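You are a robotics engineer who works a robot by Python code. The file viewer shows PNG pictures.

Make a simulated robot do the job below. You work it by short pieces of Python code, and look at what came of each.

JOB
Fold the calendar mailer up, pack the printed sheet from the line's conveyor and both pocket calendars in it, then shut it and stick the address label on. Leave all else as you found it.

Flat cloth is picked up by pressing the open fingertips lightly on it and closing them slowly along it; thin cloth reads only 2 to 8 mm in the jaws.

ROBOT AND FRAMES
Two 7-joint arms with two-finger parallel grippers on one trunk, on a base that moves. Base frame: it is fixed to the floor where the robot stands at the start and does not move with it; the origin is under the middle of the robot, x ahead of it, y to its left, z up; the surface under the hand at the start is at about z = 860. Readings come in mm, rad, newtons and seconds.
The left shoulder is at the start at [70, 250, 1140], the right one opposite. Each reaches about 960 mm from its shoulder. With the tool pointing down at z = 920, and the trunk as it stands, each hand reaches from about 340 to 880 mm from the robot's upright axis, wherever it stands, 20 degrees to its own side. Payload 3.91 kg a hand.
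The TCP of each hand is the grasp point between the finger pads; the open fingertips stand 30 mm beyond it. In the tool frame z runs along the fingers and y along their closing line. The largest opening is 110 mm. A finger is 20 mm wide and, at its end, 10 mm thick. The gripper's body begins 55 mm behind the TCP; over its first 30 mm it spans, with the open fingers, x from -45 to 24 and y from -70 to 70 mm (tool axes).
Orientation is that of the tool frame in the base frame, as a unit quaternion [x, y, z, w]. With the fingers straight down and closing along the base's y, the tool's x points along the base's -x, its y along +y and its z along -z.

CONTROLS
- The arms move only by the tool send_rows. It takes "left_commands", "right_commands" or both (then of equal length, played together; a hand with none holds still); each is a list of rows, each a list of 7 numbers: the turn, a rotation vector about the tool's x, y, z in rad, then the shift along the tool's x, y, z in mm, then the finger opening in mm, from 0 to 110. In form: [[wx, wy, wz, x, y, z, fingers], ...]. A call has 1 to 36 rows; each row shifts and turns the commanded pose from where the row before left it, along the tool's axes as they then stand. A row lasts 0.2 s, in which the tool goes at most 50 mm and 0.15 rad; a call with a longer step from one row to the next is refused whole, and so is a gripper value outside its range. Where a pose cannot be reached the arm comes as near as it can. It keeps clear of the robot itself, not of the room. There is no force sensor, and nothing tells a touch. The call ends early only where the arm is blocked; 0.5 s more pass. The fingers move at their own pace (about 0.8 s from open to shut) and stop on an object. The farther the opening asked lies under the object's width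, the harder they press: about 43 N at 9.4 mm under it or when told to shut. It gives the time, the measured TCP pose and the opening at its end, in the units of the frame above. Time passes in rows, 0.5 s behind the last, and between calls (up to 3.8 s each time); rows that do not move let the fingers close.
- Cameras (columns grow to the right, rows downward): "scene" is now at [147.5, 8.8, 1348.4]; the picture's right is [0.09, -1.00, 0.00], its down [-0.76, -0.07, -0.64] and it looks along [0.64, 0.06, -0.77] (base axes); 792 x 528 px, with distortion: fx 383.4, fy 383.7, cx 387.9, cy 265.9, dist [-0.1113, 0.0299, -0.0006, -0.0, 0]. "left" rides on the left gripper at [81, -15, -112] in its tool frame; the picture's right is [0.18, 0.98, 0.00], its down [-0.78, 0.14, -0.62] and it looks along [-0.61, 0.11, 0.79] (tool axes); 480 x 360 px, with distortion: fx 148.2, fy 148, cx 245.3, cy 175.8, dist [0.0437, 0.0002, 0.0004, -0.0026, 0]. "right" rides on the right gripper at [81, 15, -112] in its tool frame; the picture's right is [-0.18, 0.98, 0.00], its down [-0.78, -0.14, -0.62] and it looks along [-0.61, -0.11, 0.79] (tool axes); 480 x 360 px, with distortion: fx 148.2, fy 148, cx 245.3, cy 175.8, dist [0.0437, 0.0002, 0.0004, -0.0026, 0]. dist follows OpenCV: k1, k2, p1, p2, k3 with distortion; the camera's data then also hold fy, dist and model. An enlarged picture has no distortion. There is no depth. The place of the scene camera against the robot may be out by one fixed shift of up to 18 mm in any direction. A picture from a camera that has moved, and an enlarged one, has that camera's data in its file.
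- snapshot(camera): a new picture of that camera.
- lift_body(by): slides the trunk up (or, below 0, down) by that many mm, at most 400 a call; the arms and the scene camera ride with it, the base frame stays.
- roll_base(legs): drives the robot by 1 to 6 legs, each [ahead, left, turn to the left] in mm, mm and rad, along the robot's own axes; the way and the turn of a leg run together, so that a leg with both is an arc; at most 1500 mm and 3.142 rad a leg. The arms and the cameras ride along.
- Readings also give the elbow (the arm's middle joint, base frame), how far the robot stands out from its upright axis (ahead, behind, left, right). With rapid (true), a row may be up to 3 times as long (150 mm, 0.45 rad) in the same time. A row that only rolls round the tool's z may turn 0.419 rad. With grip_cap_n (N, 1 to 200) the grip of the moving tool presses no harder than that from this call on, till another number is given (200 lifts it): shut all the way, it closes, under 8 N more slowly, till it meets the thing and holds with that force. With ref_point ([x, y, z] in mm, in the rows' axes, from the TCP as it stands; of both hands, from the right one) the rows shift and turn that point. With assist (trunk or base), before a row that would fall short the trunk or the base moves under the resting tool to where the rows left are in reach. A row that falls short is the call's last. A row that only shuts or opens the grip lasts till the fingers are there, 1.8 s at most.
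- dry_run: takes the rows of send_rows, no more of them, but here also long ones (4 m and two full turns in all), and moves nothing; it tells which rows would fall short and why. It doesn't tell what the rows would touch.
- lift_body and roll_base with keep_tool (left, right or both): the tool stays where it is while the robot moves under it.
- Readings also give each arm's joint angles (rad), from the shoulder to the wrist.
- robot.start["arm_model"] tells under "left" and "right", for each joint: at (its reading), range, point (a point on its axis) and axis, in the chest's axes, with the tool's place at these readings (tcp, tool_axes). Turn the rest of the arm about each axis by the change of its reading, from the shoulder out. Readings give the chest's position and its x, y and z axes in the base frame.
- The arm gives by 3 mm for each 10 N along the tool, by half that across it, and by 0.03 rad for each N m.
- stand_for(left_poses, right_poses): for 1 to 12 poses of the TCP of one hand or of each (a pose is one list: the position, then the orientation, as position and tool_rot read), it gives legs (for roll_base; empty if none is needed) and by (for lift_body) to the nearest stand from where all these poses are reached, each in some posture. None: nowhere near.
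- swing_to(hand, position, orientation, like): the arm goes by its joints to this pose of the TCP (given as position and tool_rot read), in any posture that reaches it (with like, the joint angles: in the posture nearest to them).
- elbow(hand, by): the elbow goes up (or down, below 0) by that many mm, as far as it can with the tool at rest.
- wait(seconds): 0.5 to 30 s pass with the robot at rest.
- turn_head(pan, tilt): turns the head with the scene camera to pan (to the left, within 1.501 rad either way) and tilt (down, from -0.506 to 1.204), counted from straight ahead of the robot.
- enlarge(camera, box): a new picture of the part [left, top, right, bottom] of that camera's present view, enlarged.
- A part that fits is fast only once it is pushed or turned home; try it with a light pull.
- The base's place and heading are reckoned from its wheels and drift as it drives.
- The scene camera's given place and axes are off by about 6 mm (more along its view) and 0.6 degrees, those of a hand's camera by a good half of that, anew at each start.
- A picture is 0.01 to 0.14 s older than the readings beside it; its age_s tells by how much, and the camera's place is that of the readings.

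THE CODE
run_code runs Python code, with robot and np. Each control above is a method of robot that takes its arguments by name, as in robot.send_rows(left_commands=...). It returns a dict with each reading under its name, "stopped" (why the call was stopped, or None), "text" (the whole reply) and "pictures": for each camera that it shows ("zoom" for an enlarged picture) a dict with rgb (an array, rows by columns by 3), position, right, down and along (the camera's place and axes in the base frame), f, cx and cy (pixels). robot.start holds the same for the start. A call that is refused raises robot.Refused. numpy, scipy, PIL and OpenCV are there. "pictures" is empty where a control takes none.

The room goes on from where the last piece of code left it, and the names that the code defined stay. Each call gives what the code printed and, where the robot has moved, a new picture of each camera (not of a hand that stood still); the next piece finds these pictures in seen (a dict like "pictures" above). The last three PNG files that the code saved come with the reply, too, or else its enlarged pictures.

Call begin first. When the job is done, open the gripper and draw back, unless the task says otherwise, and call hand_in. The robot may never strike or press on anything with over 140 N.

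Request:
begin()

```text
The code runs in /workdir/runs/start0.
clock: 0.0
left_position: [573.8, 294.4, 1148.9]
left_tool_rot: [-0.002, 1.0, 0.0, -0.001]
left_finger_gap: 110.3
left_joint angles: [1.689, 0.857, -1.203, 1.695, -1.426, 2.011, -2.257]
left_elbow: [343.3, 542.3, 1180.1]
right_position: [404.4, -125.9, 1099.1]
right_tool_rot: [0.0, 1.0, 0.0, -0.001]
right_finger_gap: 109.9
right_joint angles: [1.527, 0.602, -1.045, 2.208, -1.29, 1.99, -1.487]
right_elbow: [406.6, -464.6, 1133.6]
trunk travel left (down, up): [-575.0, 365.0]
robot x, y, heading: [-0.3, -0.9, -0.0]
stands out: [631.0, 290.0, 624.0, 544.0]
chest position: [6.2, 0.2, 1139.4]
chest axes: [[1.0, 0.0, -0.0039], [0.0, 1.0, -0.0005], [0.0039, 0.0005, 1.0]]
head pan, tilt: [0.087, 0.867]
at 0 s; pictures: scene, right, left
```

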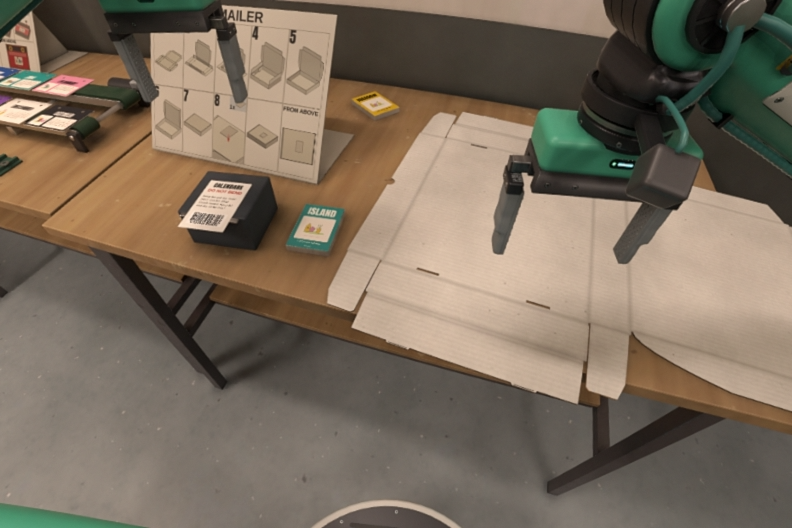

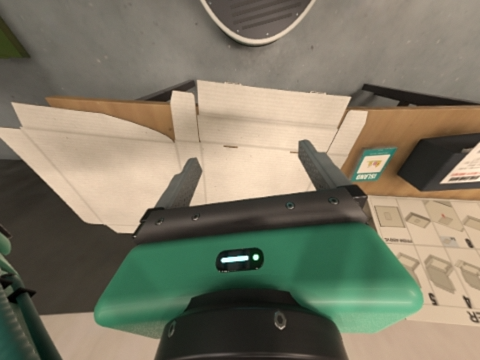

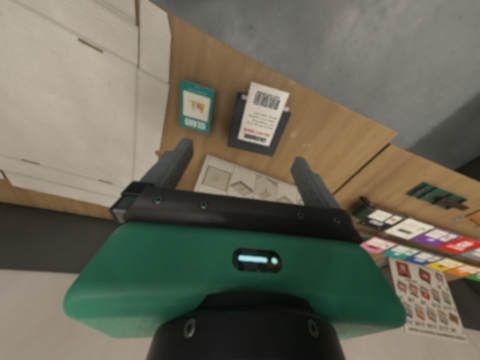

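```python
print(robot.start.keys())
print(robot.start['arm_model'])
r=robot.enlarge(camera='scene', box=[140,0,350,190])
print(r['text'])
r=robot.enlarge(camera='scene', box=[160,150,360,270])
```

```text
dict_keys(['stopped', 'text', 'clock', 'left_position', 'left_tool_rot', 'left_finger_gap', 'left_joint angles', 'left_elbow', 'right_position', 'right_tool_rot', 'right_finger_gap', 'right_joint angles', 'right_elbow', 'trunk travel left (down, up)', 'robot x, y, heading', 'stands out', 'chest position', 'chest axes', 'head pan, tilt', 'pictures', 'arm_model'])
{'left': {'at': [1.69018, 0.85748, -1.20288, 1.69541, -1.42646, 2.01132, -2.25584], 'range': [[-1.15192, 2.96706], [-0.40143, 2.56563], [-2.56563, 2.56563], [0.03491, 2.51327], [-2.86234, 2.86234], [-2.00713, 2.00713], [-3.00197, 3.00197]], 'point': [[65.6, 173.8, 0.7], [65.6, 249.4, 0.7], [143.5, 340.1, 10.4], [338.4, 539.7, 41.9], [420.5, 470.3, 95.5], [564.0, 294.2, 203.7], [564.3, 294.2, 148.7]], 'axis': [[0.0, -1.0, -0.0005], [-0.123, -0.0005, 0.9924], [-0.6493, -0.7562, -0.0809], [0.3847, -0.2348, -0.8927], [-0.5703, 0.7, -0.4299], [0.7736, 0.6337, 0.0055], [-0.0067, -0.0005, 1.0]], 'slides': [False, False, False, False, False, False, False], 'tcp': [565.3, 294.3, 13.7], 'tool_axes': [[-1.0, -0.0012, -0.0067], [-0.0012, 1.0, 0.0005], [0.0067, 0.0005, -1.0]]}, 'right': {'at': [1.52664, 0.60284, -1.04545, 2.20784, -1.28997, 1.99002, -1.48685], 'range': [[-1.15192, 2.96706], [-0.40143, 2.56563], [-2.56563, 2.56563], [0.03491, 2.51327], [-2.86234, 2.86234], [-2.00713, 2.00713], [-3.00197, 3.00197]], 'point': [[65.6, -175.0, 0.5], [65.6, -250.6, 0.5], [164.4, -318.6, -3.6], [405.0, -463.1, -3.3], [414.9, -356.0, 50.1], [395.0, -127.1, 152.6], [395.3, -127.1, 97.6]], 'axis': [[0.0, -1.0, -0.0005], [-0.0402, 0.0005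, -0.9992], [0.8231, -0.5669, -0.0334], [-0.2493, -0.4136, 0.8757], [-0.0793, 0.9099, 0.4071], [-0.9965, -0.0839, -0.0068], [0.0067, 0.0007, -1.0]], 'slides': [False, False, False, False, False, False, False], 'tcp': [396.3, -127.0, -37.4], 'tool_axes': [[-1.0, 0.0, -0.0067], [0.0, 1.0, 0.0007], [0.0067, 0.0007, -1.0]]}}
2.45 times; it has an f, cx and cy of its own
at 0 s; pictures: 002_zoom.png, 003_zoom.png
```

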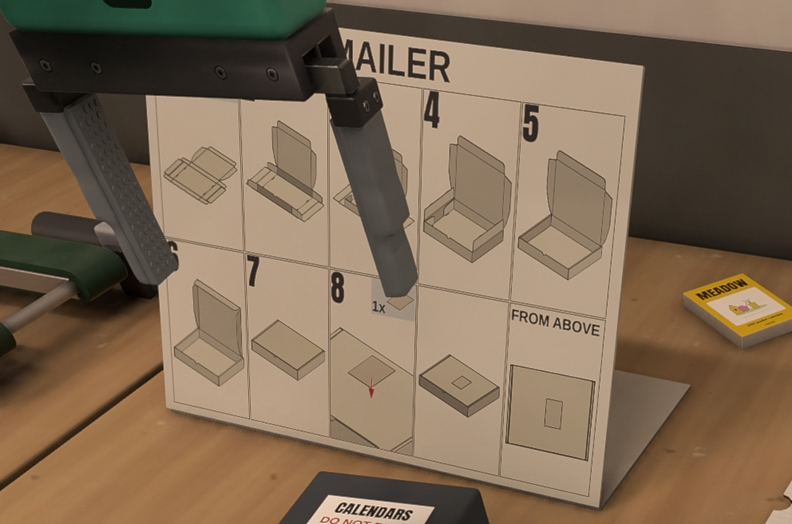

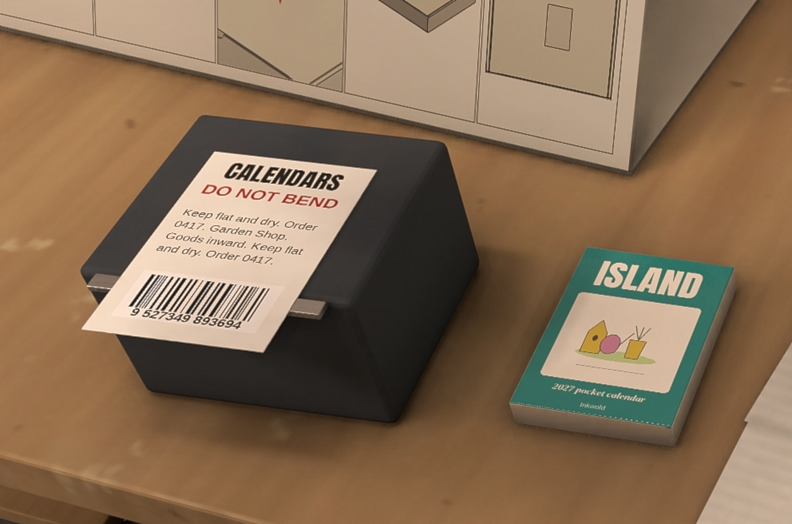

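```python
import numpy as np, cv2
from PIL import Image
from scipy.spatial.transform import Rotation as Rot, Slerp
np.set_printoptions(precision=1, suppress=True, linewidth=160)
S={'last':robot.start}
def upd(r):
    if 'left_position' in r: S['last']=r
    return r
def pose(h):
    r=S['last']; return np.array(r[h+'_position'],float), Rot.from_quat(r[h+'_tool_rot']).as_matrix()
def save(p,name):
    Image.fromarray(np.asarray(p['rgb']).astype(np.uint8)).save(name)
r=upd(robot.send_rows(left_commands=[[0,0,0,20,20,-30,110]]*5))
print(r['text'])
print({k:(v if k!='rgb' else v.shape) for k,v in r['pictures']['scene'].items()} if r['pictures'] else None)
r=upd(robot.turn_head(pan=0.8,tilt=0.6))
print(r['text'])
save(r['pictures']['scene'],'a.png')
r=upd(robot.turn_head(pan=-0.6,tilt=0.8))
save(r['pictures']['scene'],'b.png')
r=upd(robot.turn_head(pan=0.3,tilt=0.6))
```

```text
clock: 2.3
left_position: [471.8, 392.2, 1301.0]
left_tool_rot: [-0.002, 1.0, 0.0, -0.001]
left_finger_gap: 110.3
left_joint angles: [2.56, 1.023, -1.93, 1.656, -1.018, 2.021, -2.471]
left_elbow: [200.6, 580.9, 1324.5]
right_position: [404.1, -125.8, 1099.0]
right_tool_rot: [0.0, 1.0, -0.001, -0.001]
right_finger_gap: 109.9
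right_joint angles: [1.529, 0.602, -1.044, 2.204, -1.286, 1.991, -1.487]
right_elbow: [410.1, -460.9, 1132.7]
left joints allow a turn about the tool's z of: [0.524, -5.585]
trunk travel left (down, up): [-575.0, 365.0]
robot x, y, heading: [-0.3, -0.9, -0.0]
stands out: [530.0, 290.0, 662.0, 543.0]
chest position: [4.7, 1.1, 1138.4]
chest axes: [[1.0, 0.0001, -0.0033], [-0.0001, 1.0, -0.0007], [0.0033, 0.0007, 1.0]]
head pan, tilt: [0.087, 0.867]
None
clock: 3.8
left_position: [471.9, 392.4, 1300.9]
left_tool_rot: [-0.002, 1.0, -0.001, -0.001]
left_finger_gap: 110.3
left_joint angles: [2.56, 1.023, -1.93, 1.655, -1.018, 2.021, -2.471]
left_elbow: [200.6, 580.9, 1324.5]
right_position: [404.1, -125.7, 1099.0]
right_tool_rot: [0.0, 1.0, -0.001, -0.001]
right_finger_gap: 109.9
right_joint angles: [1.529, 0.602, -1.044, 2.204, -1.286, 1.991, -1.487]
right_elbow: [410.1, -460.9, 1132.7]
trunk travel left (down, up): [-575.0, 365.0]
robot x, y, heading: [-0.3, -0.9, -0.0]
stands out: [530.0, 290.0, 663.0, 543.0]
chest position: [4.8, 1.2, 1138.4]
chest axes: [[1.0, 0.0, -0.0033], [0.0, 1.0, -0.0008], [0.0033, 0.0008, 1.0]]
head pan, tilt: [0.799, 0.602]
Traceback (most recent call last):
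  File "code2", line 19, in <module>
    save(r['pictures']['scene'],'a.png')
         ~~~~~~~~~~~~~^^^^^^^^^
KeyError: 'scene'
at 4 s; pictures: scene, left
```

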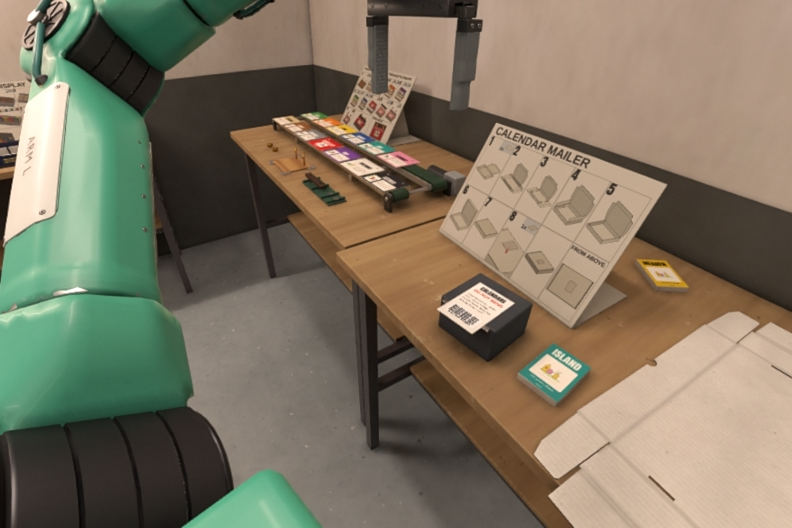

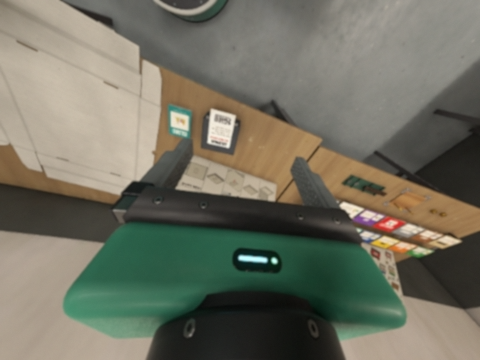

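```python
def snap(cam='scene',name=None):
    r=robot.snapshot(camera=cam); p=r['pictures'][cam]
    if name: save(p,name)
    return p
def zoom(box,cam='scene',name=None):
    r=robot.enlarge(camera=cam,box=[int(b) for b in box]); p=r['pictures']['zoom']
    if name: save(p,name)
    return p
p=zoom([220,60,480,240],name='a.png')
print({k:(v if k!='rgb' else v.shape) for k,v in p.items()})
upd(robot.turn_head(pan=0.4,tilt=0.55))
p=snap()
print({k:(v if k!='rgb' else v.shape) for k,v in p.items()})
zoom([260,120,500,330],name='b.png')
upd(robot.turn_head(pan=-0.9,tilt=0.6))
snap(name='c.png')
upd(robot.turn_head(pan=-1.5,tilt=0.4))
```

```text
{'position': array([ 129.7,   78.6, 1373.9]), 'right': array([ 0.7, -0.7, -0. ]), 'down': array([-0.4, -0.4, -0.8]), 'along': array([ 0.6,  0.6, -0.6]), 'f': 1053.8, 'cx': 507.4, 'cy': 594.9, 'age_s': 0.111, 'rgb': (524, 792, 3)}
{'position': array([ 155.9,   44. , 1379.4]), 'right': array([ 0.4, -0.9, -0. ]), 'down': array([-0.5, -0.2, -0.9]), 'along': array([ 0.8,  0.3, -0.5]), 'f': 383.4, 'cx': 387.9, 'cy': 265.9, 'fy': 383.7, 'dist': array([-0.1,  0. , -0. , -0. ,  0. ]), 'model': 'radial', 'age_s': 0.114, 'rgb': (528, 792, 3)}
at 8 s; pictures: scene, a.png, b.png, c.png
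```

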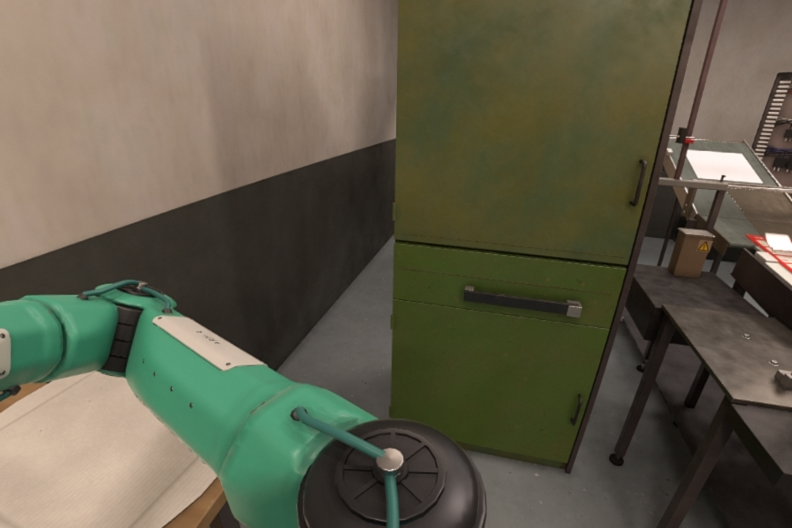

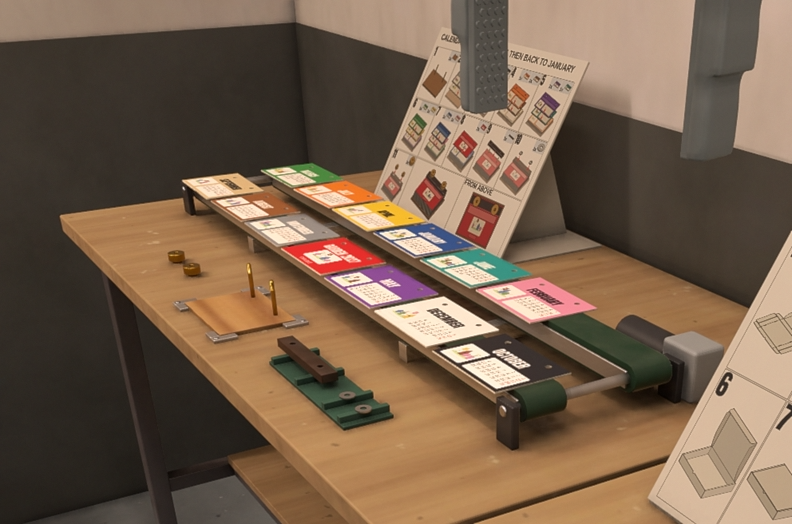

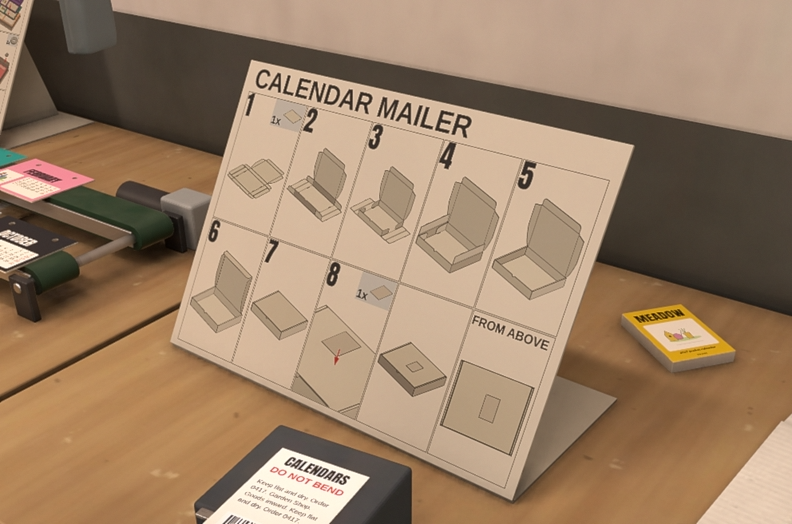

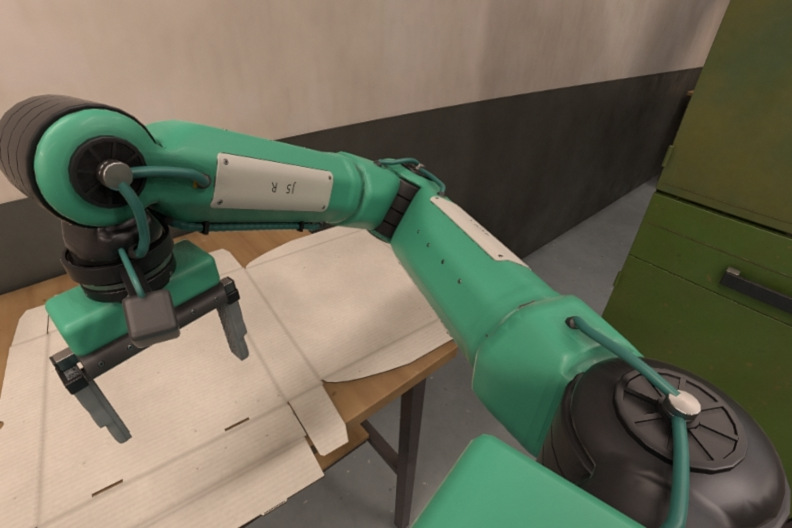

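```python
upd(robot.turn_head(pan=0.4,tilt=0.55))
zoom([320,140,410,215],name='a.png')
zoom([375,155,465,235],name='b.png')
zoom([305,195,440,310],name='c.png')
```

```text
at 11 s; pictures: scene, a.png, b.png, c.png
```

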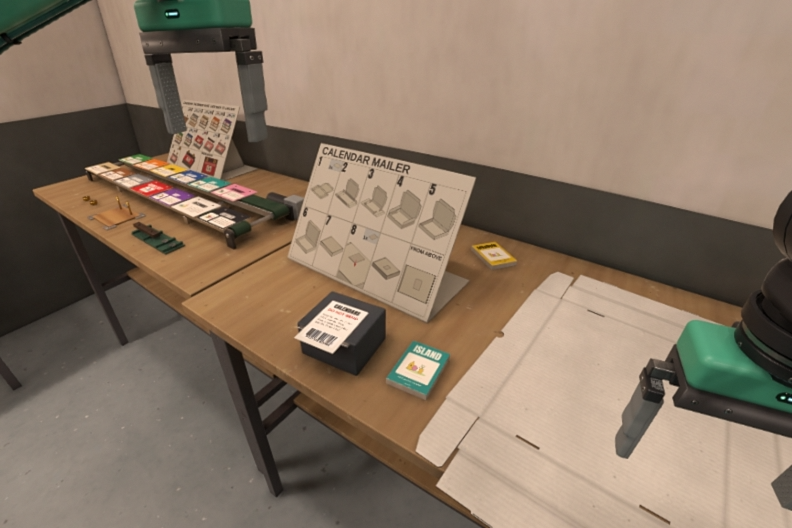

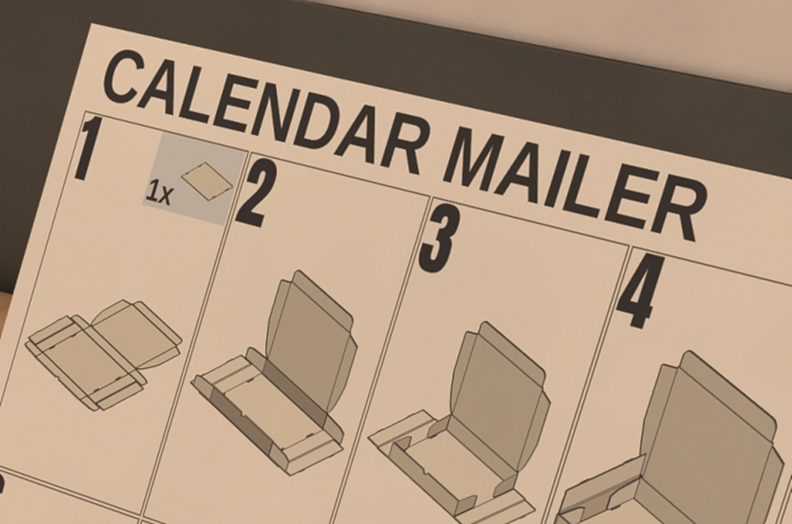

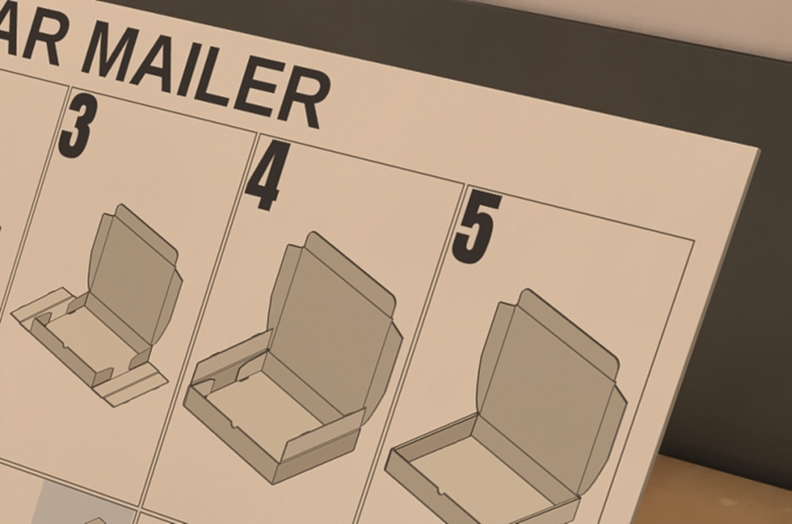

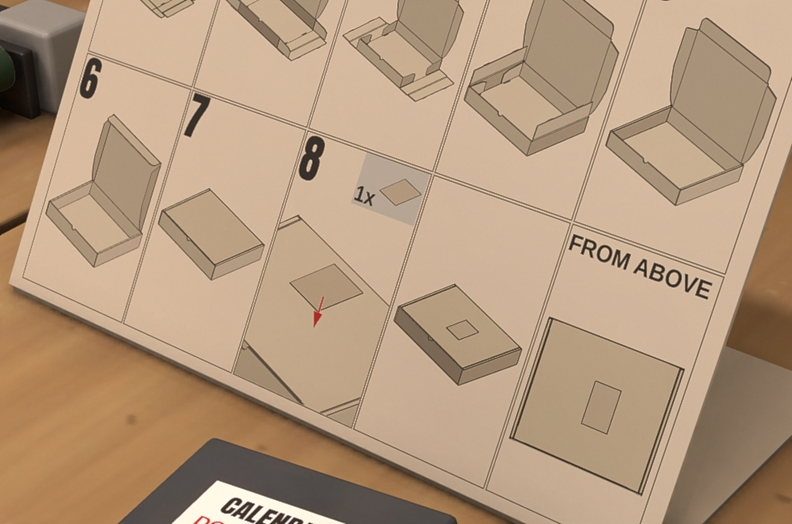

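```python
np.set_printoptions(precision=3, suppress=True, linewidth=160)
def U(v): v=np.array(v,float); return v/np.linalg.norm(v)
def ray(p,u,v):
    f=p['f']; fy=p.get('fy',f)
    if 'dist' in p and p['dist'] is not None:
        K=np.array([[f,0,p['cx']],[0,fy,p['cy']],[0,0,1.]])
        xy=cv2.undistortPointsIter(np.array([[[u,v]]],float),K,np.array(p['dist'],float),None,None,(3,100,1e-9))[0,0]
    else: xy=[(u-p['cx'])/f,(v-p['cy'])/fy]
    d=np.array(p['right'])*xy[0]+np.array(p['down'])*xy[1]+np.array(p['along'])
    return np.array(p['position'],float),U(d)
def onz(p,u,v,z):
    o,d=ray(p,u,v); return o+d*(z-o[2])/d[2]
def onplane(p,u,v,P,n):
    o,d=ray(p,u,v); return o+d*np.dot(np.array(P)-o,n)/np.dot(d,n)
def proj(p,P):
    P=np.atleast_2d(np.array(P,float))-np.array(p['position'])
    C=np.stack([P@np.array(p['right']),P@np.array(p['down']),P@np.array(p['along'])],1)
    x=C[:,0]/C[:,2]; y=C[:,1]/C[:,2]
    if 'dist' in p and p['dist'] is not None:
        k1,k2,p1,p2,k3=p['dist']; r2=x*x+y*y; k=1+k1*r2+k2*r2*r2+k3*r2**3
        x,y=x*k+2*p1*x*y+p2*(r2+2*x*x), y*k+p1*(r2+2*y*y)+2*p2*x*y
    return np.stack([x*p['f']+p['cx'],y*p.get('fy',p['f'])+p['cy']],1)
def tri(*obs):
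    A=np.zeros((3,3));b=np.zeros(3);L=[]
    for p,u,v in obs:
        o,d=ray(p,u,v); M=np.eye(3)-np.outer(d,d); A+=M; b+=M@o; L.append((o,M))
    X=np.linalg.solve(A,b); return X,[round(float(np.linalg.norm(M@(X-o))),1) for o,M in L]
def Rzy(z,y):
    z=U(z); y=np.array(y,float); y=U(y-z*np.dot(y,z)); return np.stack([np.cross(y,z),y,z],1)
G={'left':110,'right':110}
def mkrows(p0,R0,g0,wps,step=40,astep=0.13):
    rows=[];p=np.array(p0,float);R=R0;g=g0
    for w in wps:
        P=np.array(w[0],float) if w[0] is not None else p
        Q=w[1] if len(w)>1 and w[1] is not None else R
        g=w[2] if len(w)>2 and w[2] is not None else g
        st=w[3] if len(w)>3 else step
        rv=Rot.from_matrix(R.T@Q).as_rotvec()
        n=int(max(1,np.ceil(np.linalg.norm(P-p)/st),np.ceil(np.linalg.norm(rv)/astep)))
        d=(P-p)/n
        for i in range(n):
            rows.append([float(x) for x in (*(rv/n),*(R.T@d),g)])
            R=R@Rot.from_rotvec(rv/n).as_matrix()
        p=P;R=Q
    return rows,g
def brief(r):
    for h in ('left','right'):
        P,R=pose(h); print(h,P.round(1),'z',R[:,2].round(2),'y',R[:,1].round(2),'gap',r[h+'_finger_gap'],'q',np.round(r[h+'_joint angles'],2))
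    print('t',r['clock'],'base',r['robot x, y, heading'],'chest',r['chest position'],'stopped',r['stopped'])
def dry(h,wps,**kw):
    p,R=pose(h); rows,g=mkrows(p,R,G[h],wps,**kw)
    return robot.dry_run(**{h+'_commands':rows})
RD=Rzy([0,0,-1],[0,1,0])
p,R=pose('right')
rows,g=mkrows(p,R,110,[([350,-450,1350],RD)])
r=upd(robot.send_rows(right_commands=rows)); brief(r)
r=upd(robot.turn_head(pan=-0.25,tilt=0.85))
```

```text
left [ 471.   390.5 1301.3] z [-0. -0. -1.] y [-0.  1.  0.] gap 110.3 q [ 2.56  1.02 -1.93  1.66 -1.02  2.02 -2.47]
right [ 359.2 -385.3 1297.3] z [ 0.  0. -1.] y [-0.  1.  0.] gap 109.9 q [ 2.96  1.14 -2.19  1.93 -0.84  2.02 -2.35]
t 13.4 base [-0.3, -0.9, -0.0] chest [2.3, 0.2, 1138.7] stopped None
at 15 s; pictures: scene, right
```

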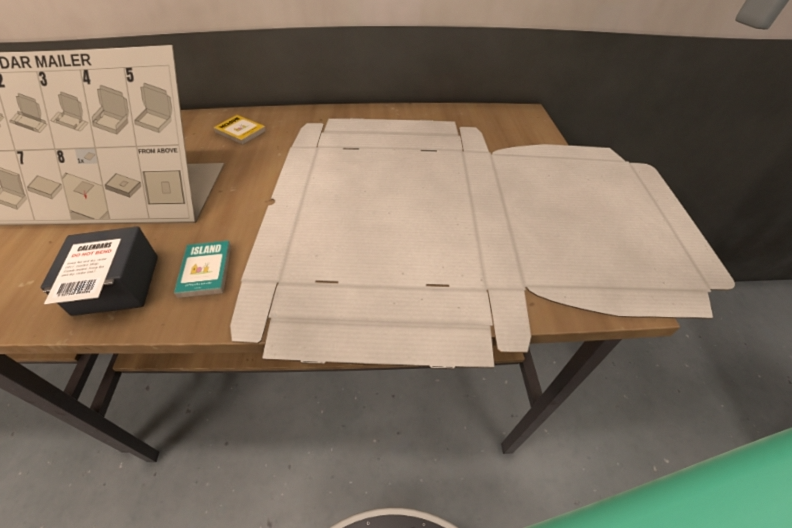

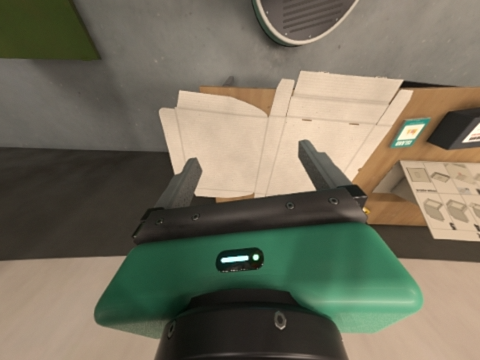

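```python
def ortho(p,O,ex,ey,w,h,s=1.0,grid=50):
    # image: column along ex, row along ey, s px/mm
    a,b=np.meshgrid(np.arange(int(w*s))/s,np.arange(int(h*s))/s)
    P=np.array(O)[None]+a.reshape(-1,1)*np.array(ex)+b.reshape(-1,1)*np.array(ey)
    uv=proj(p,P).astype(np.float32).reshape(a.shape+(2,))
    return cv2.remap(np.ascontiguousarray(p['rgb']).astype(np.uint8),uv[...,0],uv[...,1],cv2.INTER_CUBIC)
p0=snap()
z1=zoom([220,100,540,380],name='a.png')
z2=zoom([460,110,760,360],name='b.png')
im=ortho(p0,[1000,500,860],[0,-1,0],[-1,0,0],1300,850,1.0)
Image.fromarray(im).save('c.png')
```

```text
at 15 s; pictures: a.png, b.png, c.png
```

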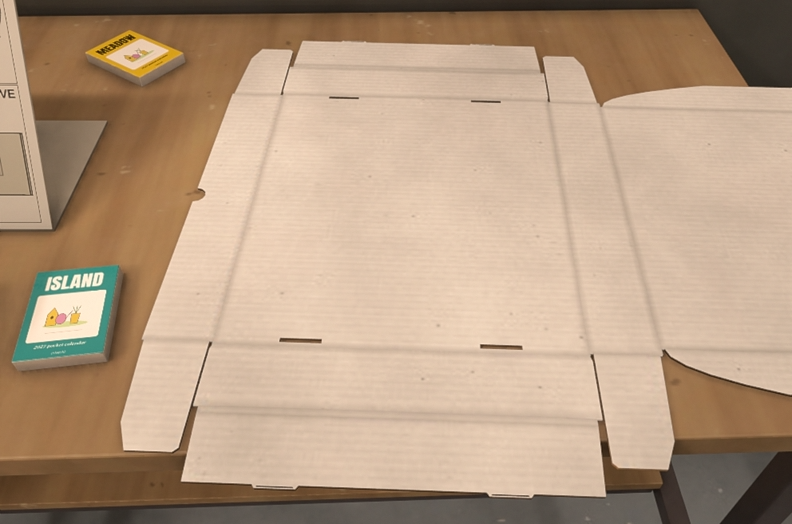

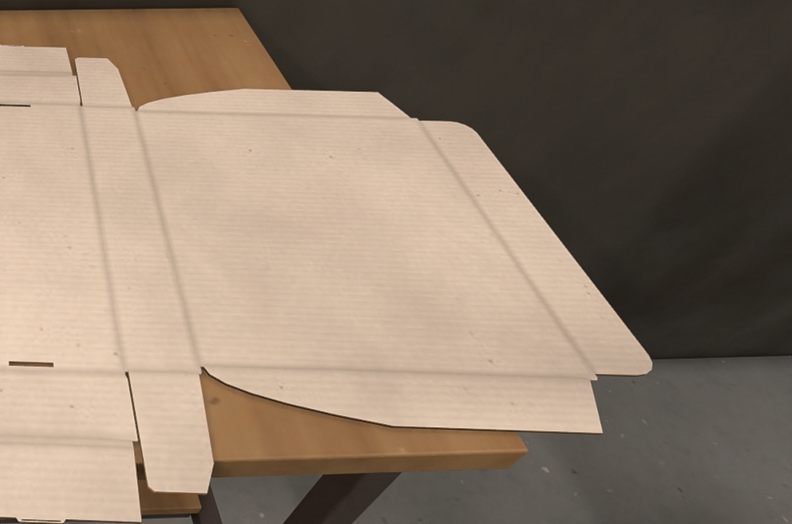

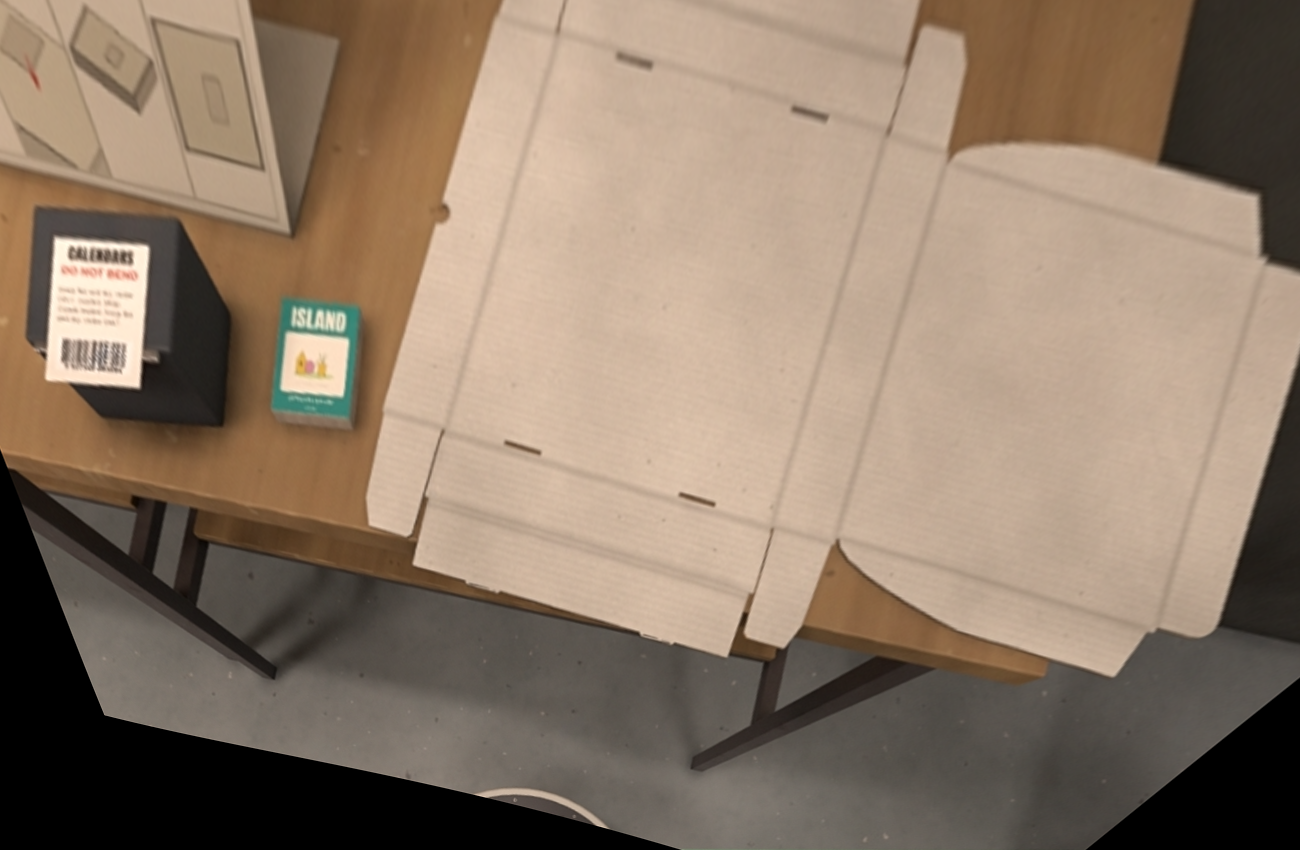

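```python
r=upd(robot.lift_body(by=-240)); brief(r)
upd(robot.turn_head(pan=-0.25,tilt=0.45))
p1=snap()
z3=zoom([150,150,420,370],name='a.png')
z4=zoom([400,150,790,410],name='b.png')
```

```text
left [ 470.7  392.  1061.4] z [-0. -0. -1.] y [-0.  1.  0.] gap 110.3 q [ 2.57  1.02 -1.95  1.66 -1.02  2.01 -2.48]
right [ 360.2 -384.4 1058.8] z [ 0.    0.01 -1.  ] y [-0.    1.    0.01] gap 109.9 q [ 2.96  1.14 -2.2   1.93 -0.84  2.01 -2.36]
t 18.3 base [-0.3, -0.9, -0.0] chest [2.0, 0.4, 900.5] stopped None
at 20 s; pictures: scene, right, left, a.png, b.png
```

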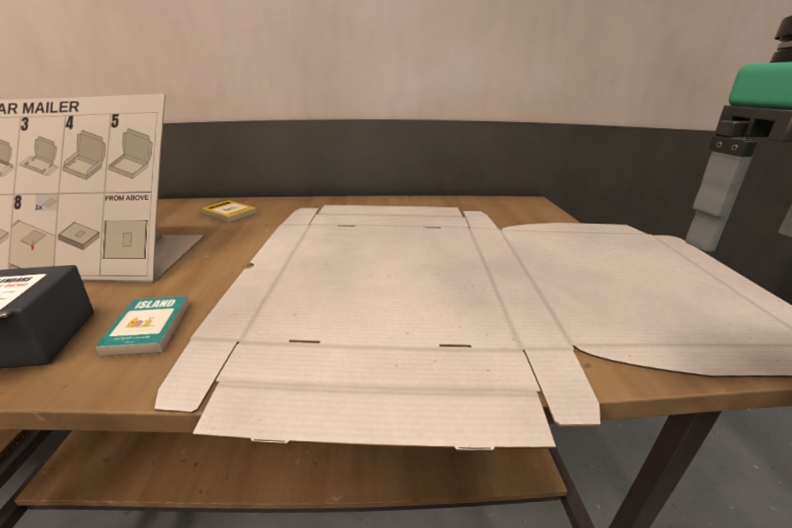

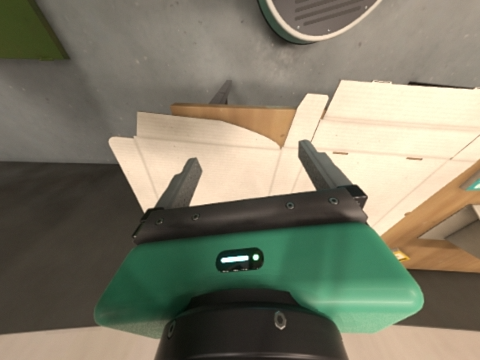

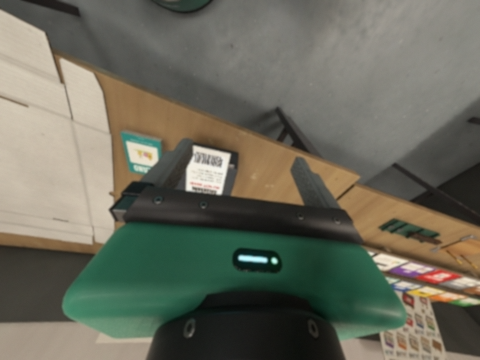

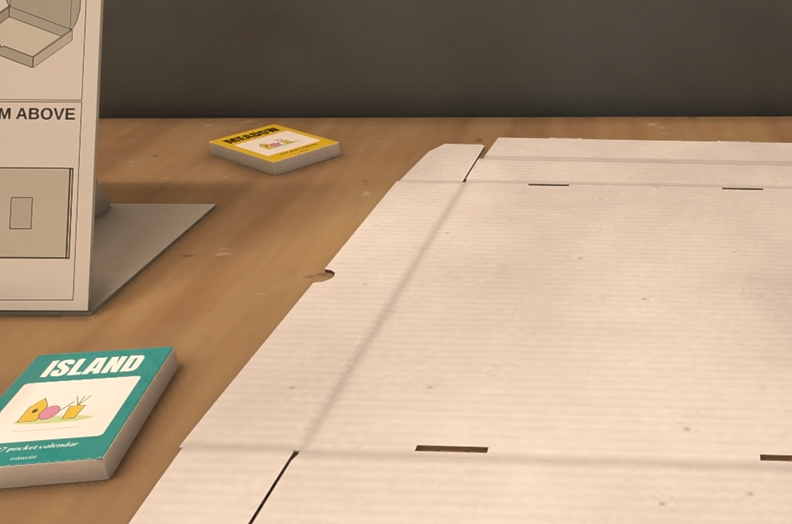

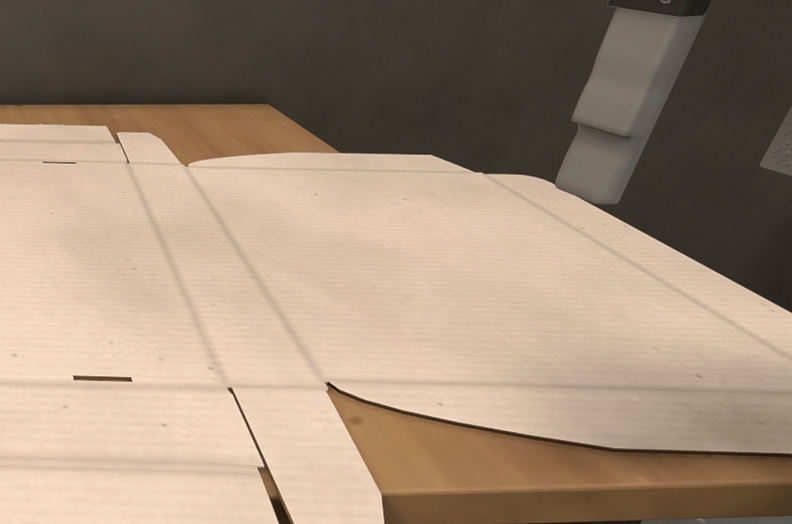

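```python
print(tri((z1,300,341),(z3,452,449)))
print(tri((z1,501,347),(z4,102,378)))
print(tri((z1,344,98),(z3,548,185)))
print(tri((z1,486,101),(z3,742,189)))
print('table far right corner',tri((z2,238,9),(z4,270,104)))
print('island', tri((z1,121,265),(z3,174,347)))
print('meadow', tri((z1,139,75),(z3,274,161)))
r=upd(robot.lift_body(by=400)); brief(r)
upd(robot.turn_head(pan=-0.28,tilt=0.95))
p2=snap()
```

```text
(array([535.983, -22.115, 877.688]), [0.2, 0.2])
(array([ 487.528, -190.814,  876.499]), [0.2, 0.2])
(array([ 901.67 , -128.389,  881.881]), [1.4, 1.4])
(array([ 858.816, -298.583,  877.887]), [1.3, 1.3])
table far right corner (array([1011.675, -676.048,  878.676]), [0.3, 0.3])
island (array([654.522, 128.335, 892.482]), [1.7, 1.7])
meadow (array([996.47 , 113.45 , 893.731]), [1.4, 1.4])
left [ 472.   391.5 1460.9] z [-0. -0. -1.] y [-0.  1.  0.] gap 110.3 q [ 2.57  1.02 -1.95  1.66 -1.02  2.01 -2.48]
right [ 359.4 -385.2 1457.1] z [ 0.  0. -1.] y [-0.  1.  0.] gap 109.9 q [ 2.96  1.14 -2.2   1.94 -0.84  2.01 -2.35]
t 24.9 base [-0.3, -0.9, -0.0] chest [3.3, -0.1, 1299.6] stopped None
at 26 s; pictures: scene, right, left
```

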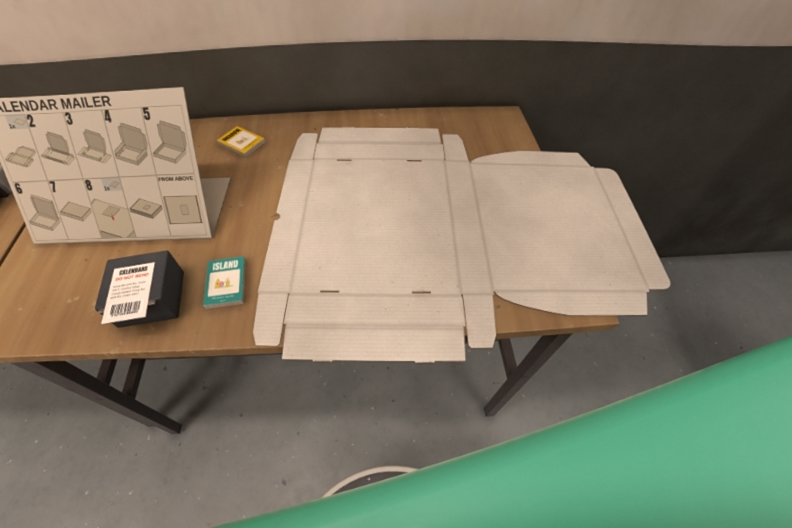

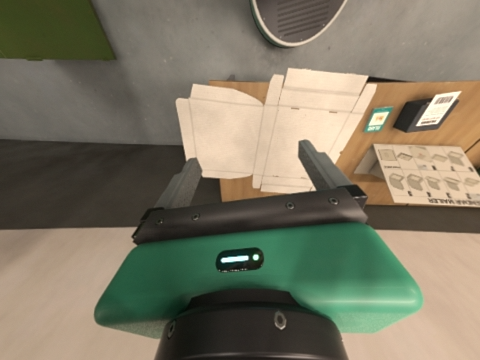

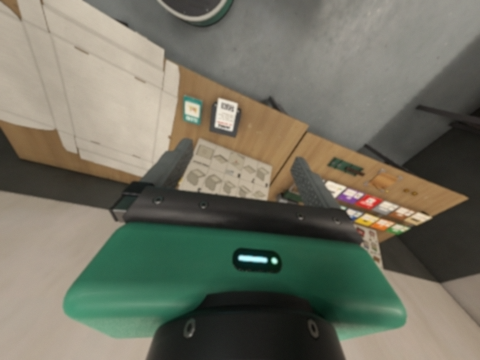

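```python
def send(h,rows,**kw):
    r=None
    for i in range(0,len(rows),36):
        r=upd(robot.send_rows(**{h+'_commands':rows[i:i+36]},**kw))
        if r['stopped'] or 'short' in r['text']:
            print('!!',r['stopped'],'|',[l for l in r['text'].split('\n') if 'short' in l or 'block' in l]); break
    return r
def mv(h,wps,step=40,astep=0.13,quiet=False,start=None,**kw):
    p,R=pose(h) if start is None else start
    rows,g=mkrows(p,R,G[h],wps,step,astep); G[h]=g
    r=send(h,rows,**kw)
    if not quiet:
        P,Q=pose(h); T=[w[0] for w in wps if w[0] is not None]
        print(h,P.round(1),'err',(P-np.array(T[-1])).round(1) if T else '','gap',r[h+'_finger_gap'],'q',np.round(r[h+'_joint angles'],2),'t',r['clock'])
    return r
def grip(h,g,**kw):
    G[h]=g; r=upd(robot.send_rows(**{h+'_commands':[[0,0,0,0,0,0,g]]},**kw)); return r[h+'_finger_gap']
def zoomat(P,half=33,cam='scene',name=None,p=None):
    p=p or snap(cam); u,v=proj(p,P)[0]; H,W=p['rgb'].shape[:2]
    hw=half*W/H; u=np.clip(u,hw,W-hw); v=np.clip(v,half,H-half)
    return zoom([u-hw,v-half,u+hw,v+half],cam,name)
def mark(p,pts,col=(255,0,0),r=4,im=None):
    im=np.ascontiguousarray(p['rgb']).astype(np.uint8).copy() if im is None else im
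    for u,v in proj(p,pts): cv2.drawMarker(im,(int(round(u)),int(round(v))),col,cv2.MARKER_CROSS,2*r+1,1)
    return im
r=mv('right',[([560,-200,1250],RD,0),([600,-150,1000],RD,0)])
print(r['text'])
P,R=pose('right'); tip=P+R[:,2]*30
zc=zoomat(tip,44)
pts=[tip+R[:,0]*a+R[:,1]*b for a in(-10,10) for b in (-10,10)]
Image.fromarray(mark(zc,pts+[P])).save('a.png')
```

```text
right [ 601.4 -149.9 1000. ] err [1.4 0.1 0. ] gap 0.0 q [ 1.82  0.48 -2.2   1.67 -1.38  1.05 -2.08] t 30.5
clock: 30.5
left_position: [472.8, 392.5, 1460.1]
left_tool_rot: [-0.002, 1.0, -0.001, -0.001]
left_finger_gap: 110.3
left_joint angles: [2.571, 1.023, -1.946, 1.658, -1.012, 2.016, -2.475]
left_elbow: [194.1, 582.6, 1486.4]
right_position: [601.4, -149.9, 1000.0]
right_tool_rot: [0.0, 1.0, -0.001, -0.001]
right_finger_gap: 0.0
right_joint angles: [1.815, 0.485, -2.203, 1.667, -1.379, 1.047, -2.082]
right_elbow: [423.7, -424.8, 1377.9]
right joints allow a turn about the tool's z of: [5.236, -0.873]
trunk travel left (down, up): [-735.0, 205.0]
robot x, y, heading: [-0.3, -0.9, -0.0]
stands out: [659.0, 290.0, 663.0, 506.0]
chest position: [4.9, 1.2, 1298.7]
chest axes: [[1.0, 0.0, -0.0038], [0.0, 1.0, -0.0008], [0.0038, 0.0008, 1.0]]
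head pan, tilt: [-0.278, 0.949]
at 31 s; pictures: scene, right, a.png
```

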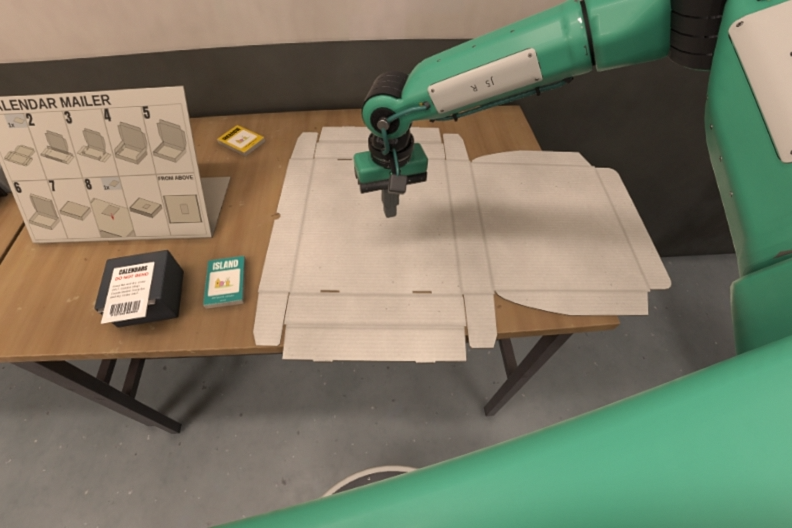

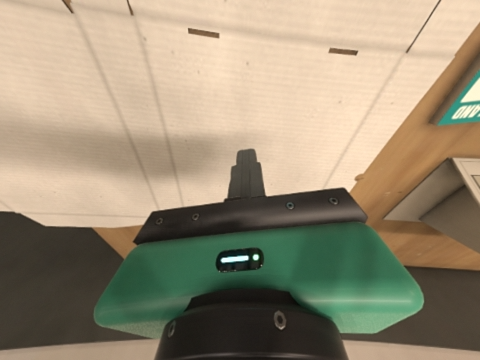

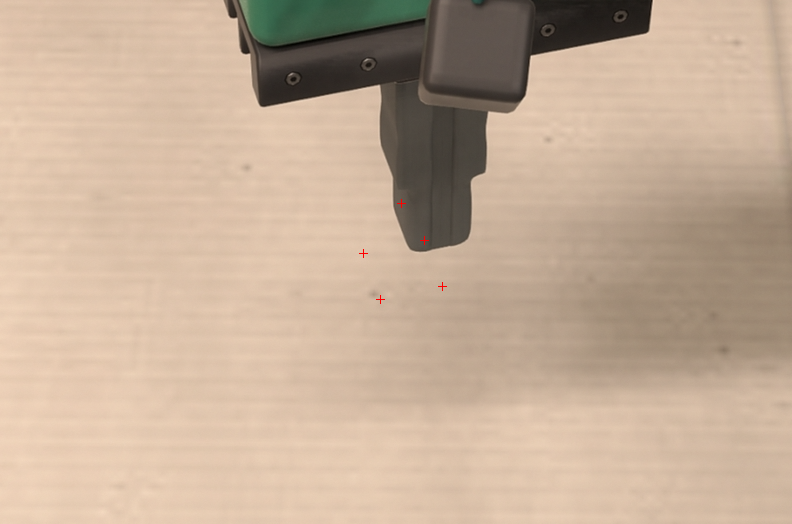

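```python
import time
SL=np.array([[536,-22,877],[487.5,-190.8,877],[904,-128.4,877],[858.8,-298.6,877]])
OBS=[]
def slotblob(z,Pp):
    im=np.asarray(z['rgb']).astype(np.float32); g=im[...,2]
    bg=cv2.medianBlur(np.asarray(z['rgb'])[...,2].astype(np.uint8).copy(),61).astype(np.float32)
    m=((g<0.7*bg)&(bg>90)).astype(np.uint8)
    n,lab,st,cen=cv2.connectedComponentsWithStats(m)
    uv=proj(z,Pp)[0]; best=None
    e=proj(z,[Pp+np.array([4.8,17,0]),Pp-np.array([4.8,17,0])]); L=np.linalg.norm(e[0]-e[1])
    for i in range(1,n):
        if st[i,4]<30: continue
        ys,xs=np.nonzero(lab==i); (cx,cy),(w,h),a=cv2.minAreaRect(np.stack([xs,ys],1).astype(np.float32))
        if not(0.8*L<max(w,h)<1.2*L and min(w,h)<0.4*L): continue
        d=np.linalg.norm(cen[i]-uv)
        if d<1.0*L and (best is None or d<best[0]): best=(d,cen[i])
    return None if best is None else best[1]
def collect(cam,off=np.zeros(3)):
    p=snap(cam); H,W=p['rgb'].shape[:2]; out=[]
    for k,Pp in enumerate(SL+off):
        if np.dot(U(Pp-p['position']),p['along'])<0.45: continue
        u,v=proj(p,Pp)[0]
        if not(15<u<W-15 and 15<v<H-15): continue
        z=zoomat(Pp,44 if cam=='scene' else 36,cam,p=p)
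        c=slotblob(z,Pp)
        if c is not None:
            OBS.append((cam,k,{a:b for a,b in z.items() if a!='rgb'},c,S['last']['robot x, y, heading'][2])); out.append((k,onz(z,*c,863 if cam!='scene' else 877).round(1)))
    print(cam,out)
def Ryaw(a,tilt=0,roll=0):
    # fingers down, yaw a about z; tilt>0 points fingers ahead (along yaw dir); roll>0 points fingers to the left
    return Rot.from_euler('z',a).as_matrix()@Rot.from_euler('y',-tilt).as_matrix()@Rot.from_euler('x',roll).as_matrix()@RD
offh=np.array([0,8,-14.])
collect('right',offh); collect('scene')
for P,R in [([600,-100,1050],Ryaw(0.6)),([560,-150,1050],Ryaw(-0.6,0.5)),([700,-200,1050],Ryaw(-0.3,0.9)),([600,-330,1020],Ryaw(0.5,0.9)),([500,-200,1150],Ryaw(-0.3,0.7))]:
    mv('right',[(P,R,60)]); collect('right',offh)
```

```text
right [(0, array([538.2, -14.4, 863. ])), (1, array([ 490.9, -181.4,  863. ]))]
scene [(0, array([538.5, -22.9, 877. ])), (1, array([ 488.7, -190.9,  877. ])), (2, array([ 910.5, -130.4,  877. ]))]
right [ 600.3  -99.6 1050.7] err [0.3 0.4 0.7] gap 60.1 q [ 1.85  0.42 -2.1   1.67 -1.35  1.15 -2.62] t 32.1
right [(0, array([536.8, -12.6, 863. ])), (3, array([ 853.4, -283.3,  863. ]))]
right [ 559.6 -150.5 1049.4] err [-0.4 -0.5 -0.6] gap 60.1 q [ 1.92  0.45 -2.21  2.02 -1.93  1.28 -0.91] t 34.4
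right [(1, array([ 493.1, -183. ,  863. ])), (2, array([ 912.6, -123.1,  863. ])), (3, array([ 862.3, -295.8,  863. ]))]
right [ 700.8 -199.3 1049.5] err [ 0.8  0.7 -0.5] gap 60.1 q [ 1.81  0.52 -2.25  1.8  -2.49  1.16 -1.14] t 35.7
right [(2, array([ 909.9, -118.2,  863. ])), (3, array([ 862.3, -287.7,  863. ]))]
right [ 599.  -330.  1019.6] err [-1.   0.  -0.4] gap 60.1 q [ 1.74  1.23 -2.22  2.   -2.56  0.31 -2.16] t 38.3
right [(2, array([ 910.4, -113.3,  863. ])), (3, array([ 862.3, -283.7,  863. ]))]
right [ 499.4 -199.5 1150.2] err [-0.6  0.5  0.2] gap 60.1 q [ 1.8   0.82 -1.82  2.4  -2.2   1.62 -1.25] t 40.2
right [(2, array([ 908.6, -119.4,  863. ])), (3, array([ 860.4, -288. ,  863. ]))]
at 40 s; pictures: scene, right, 067_zoom.png, 070_zoom.png, 071_zoom.png
```

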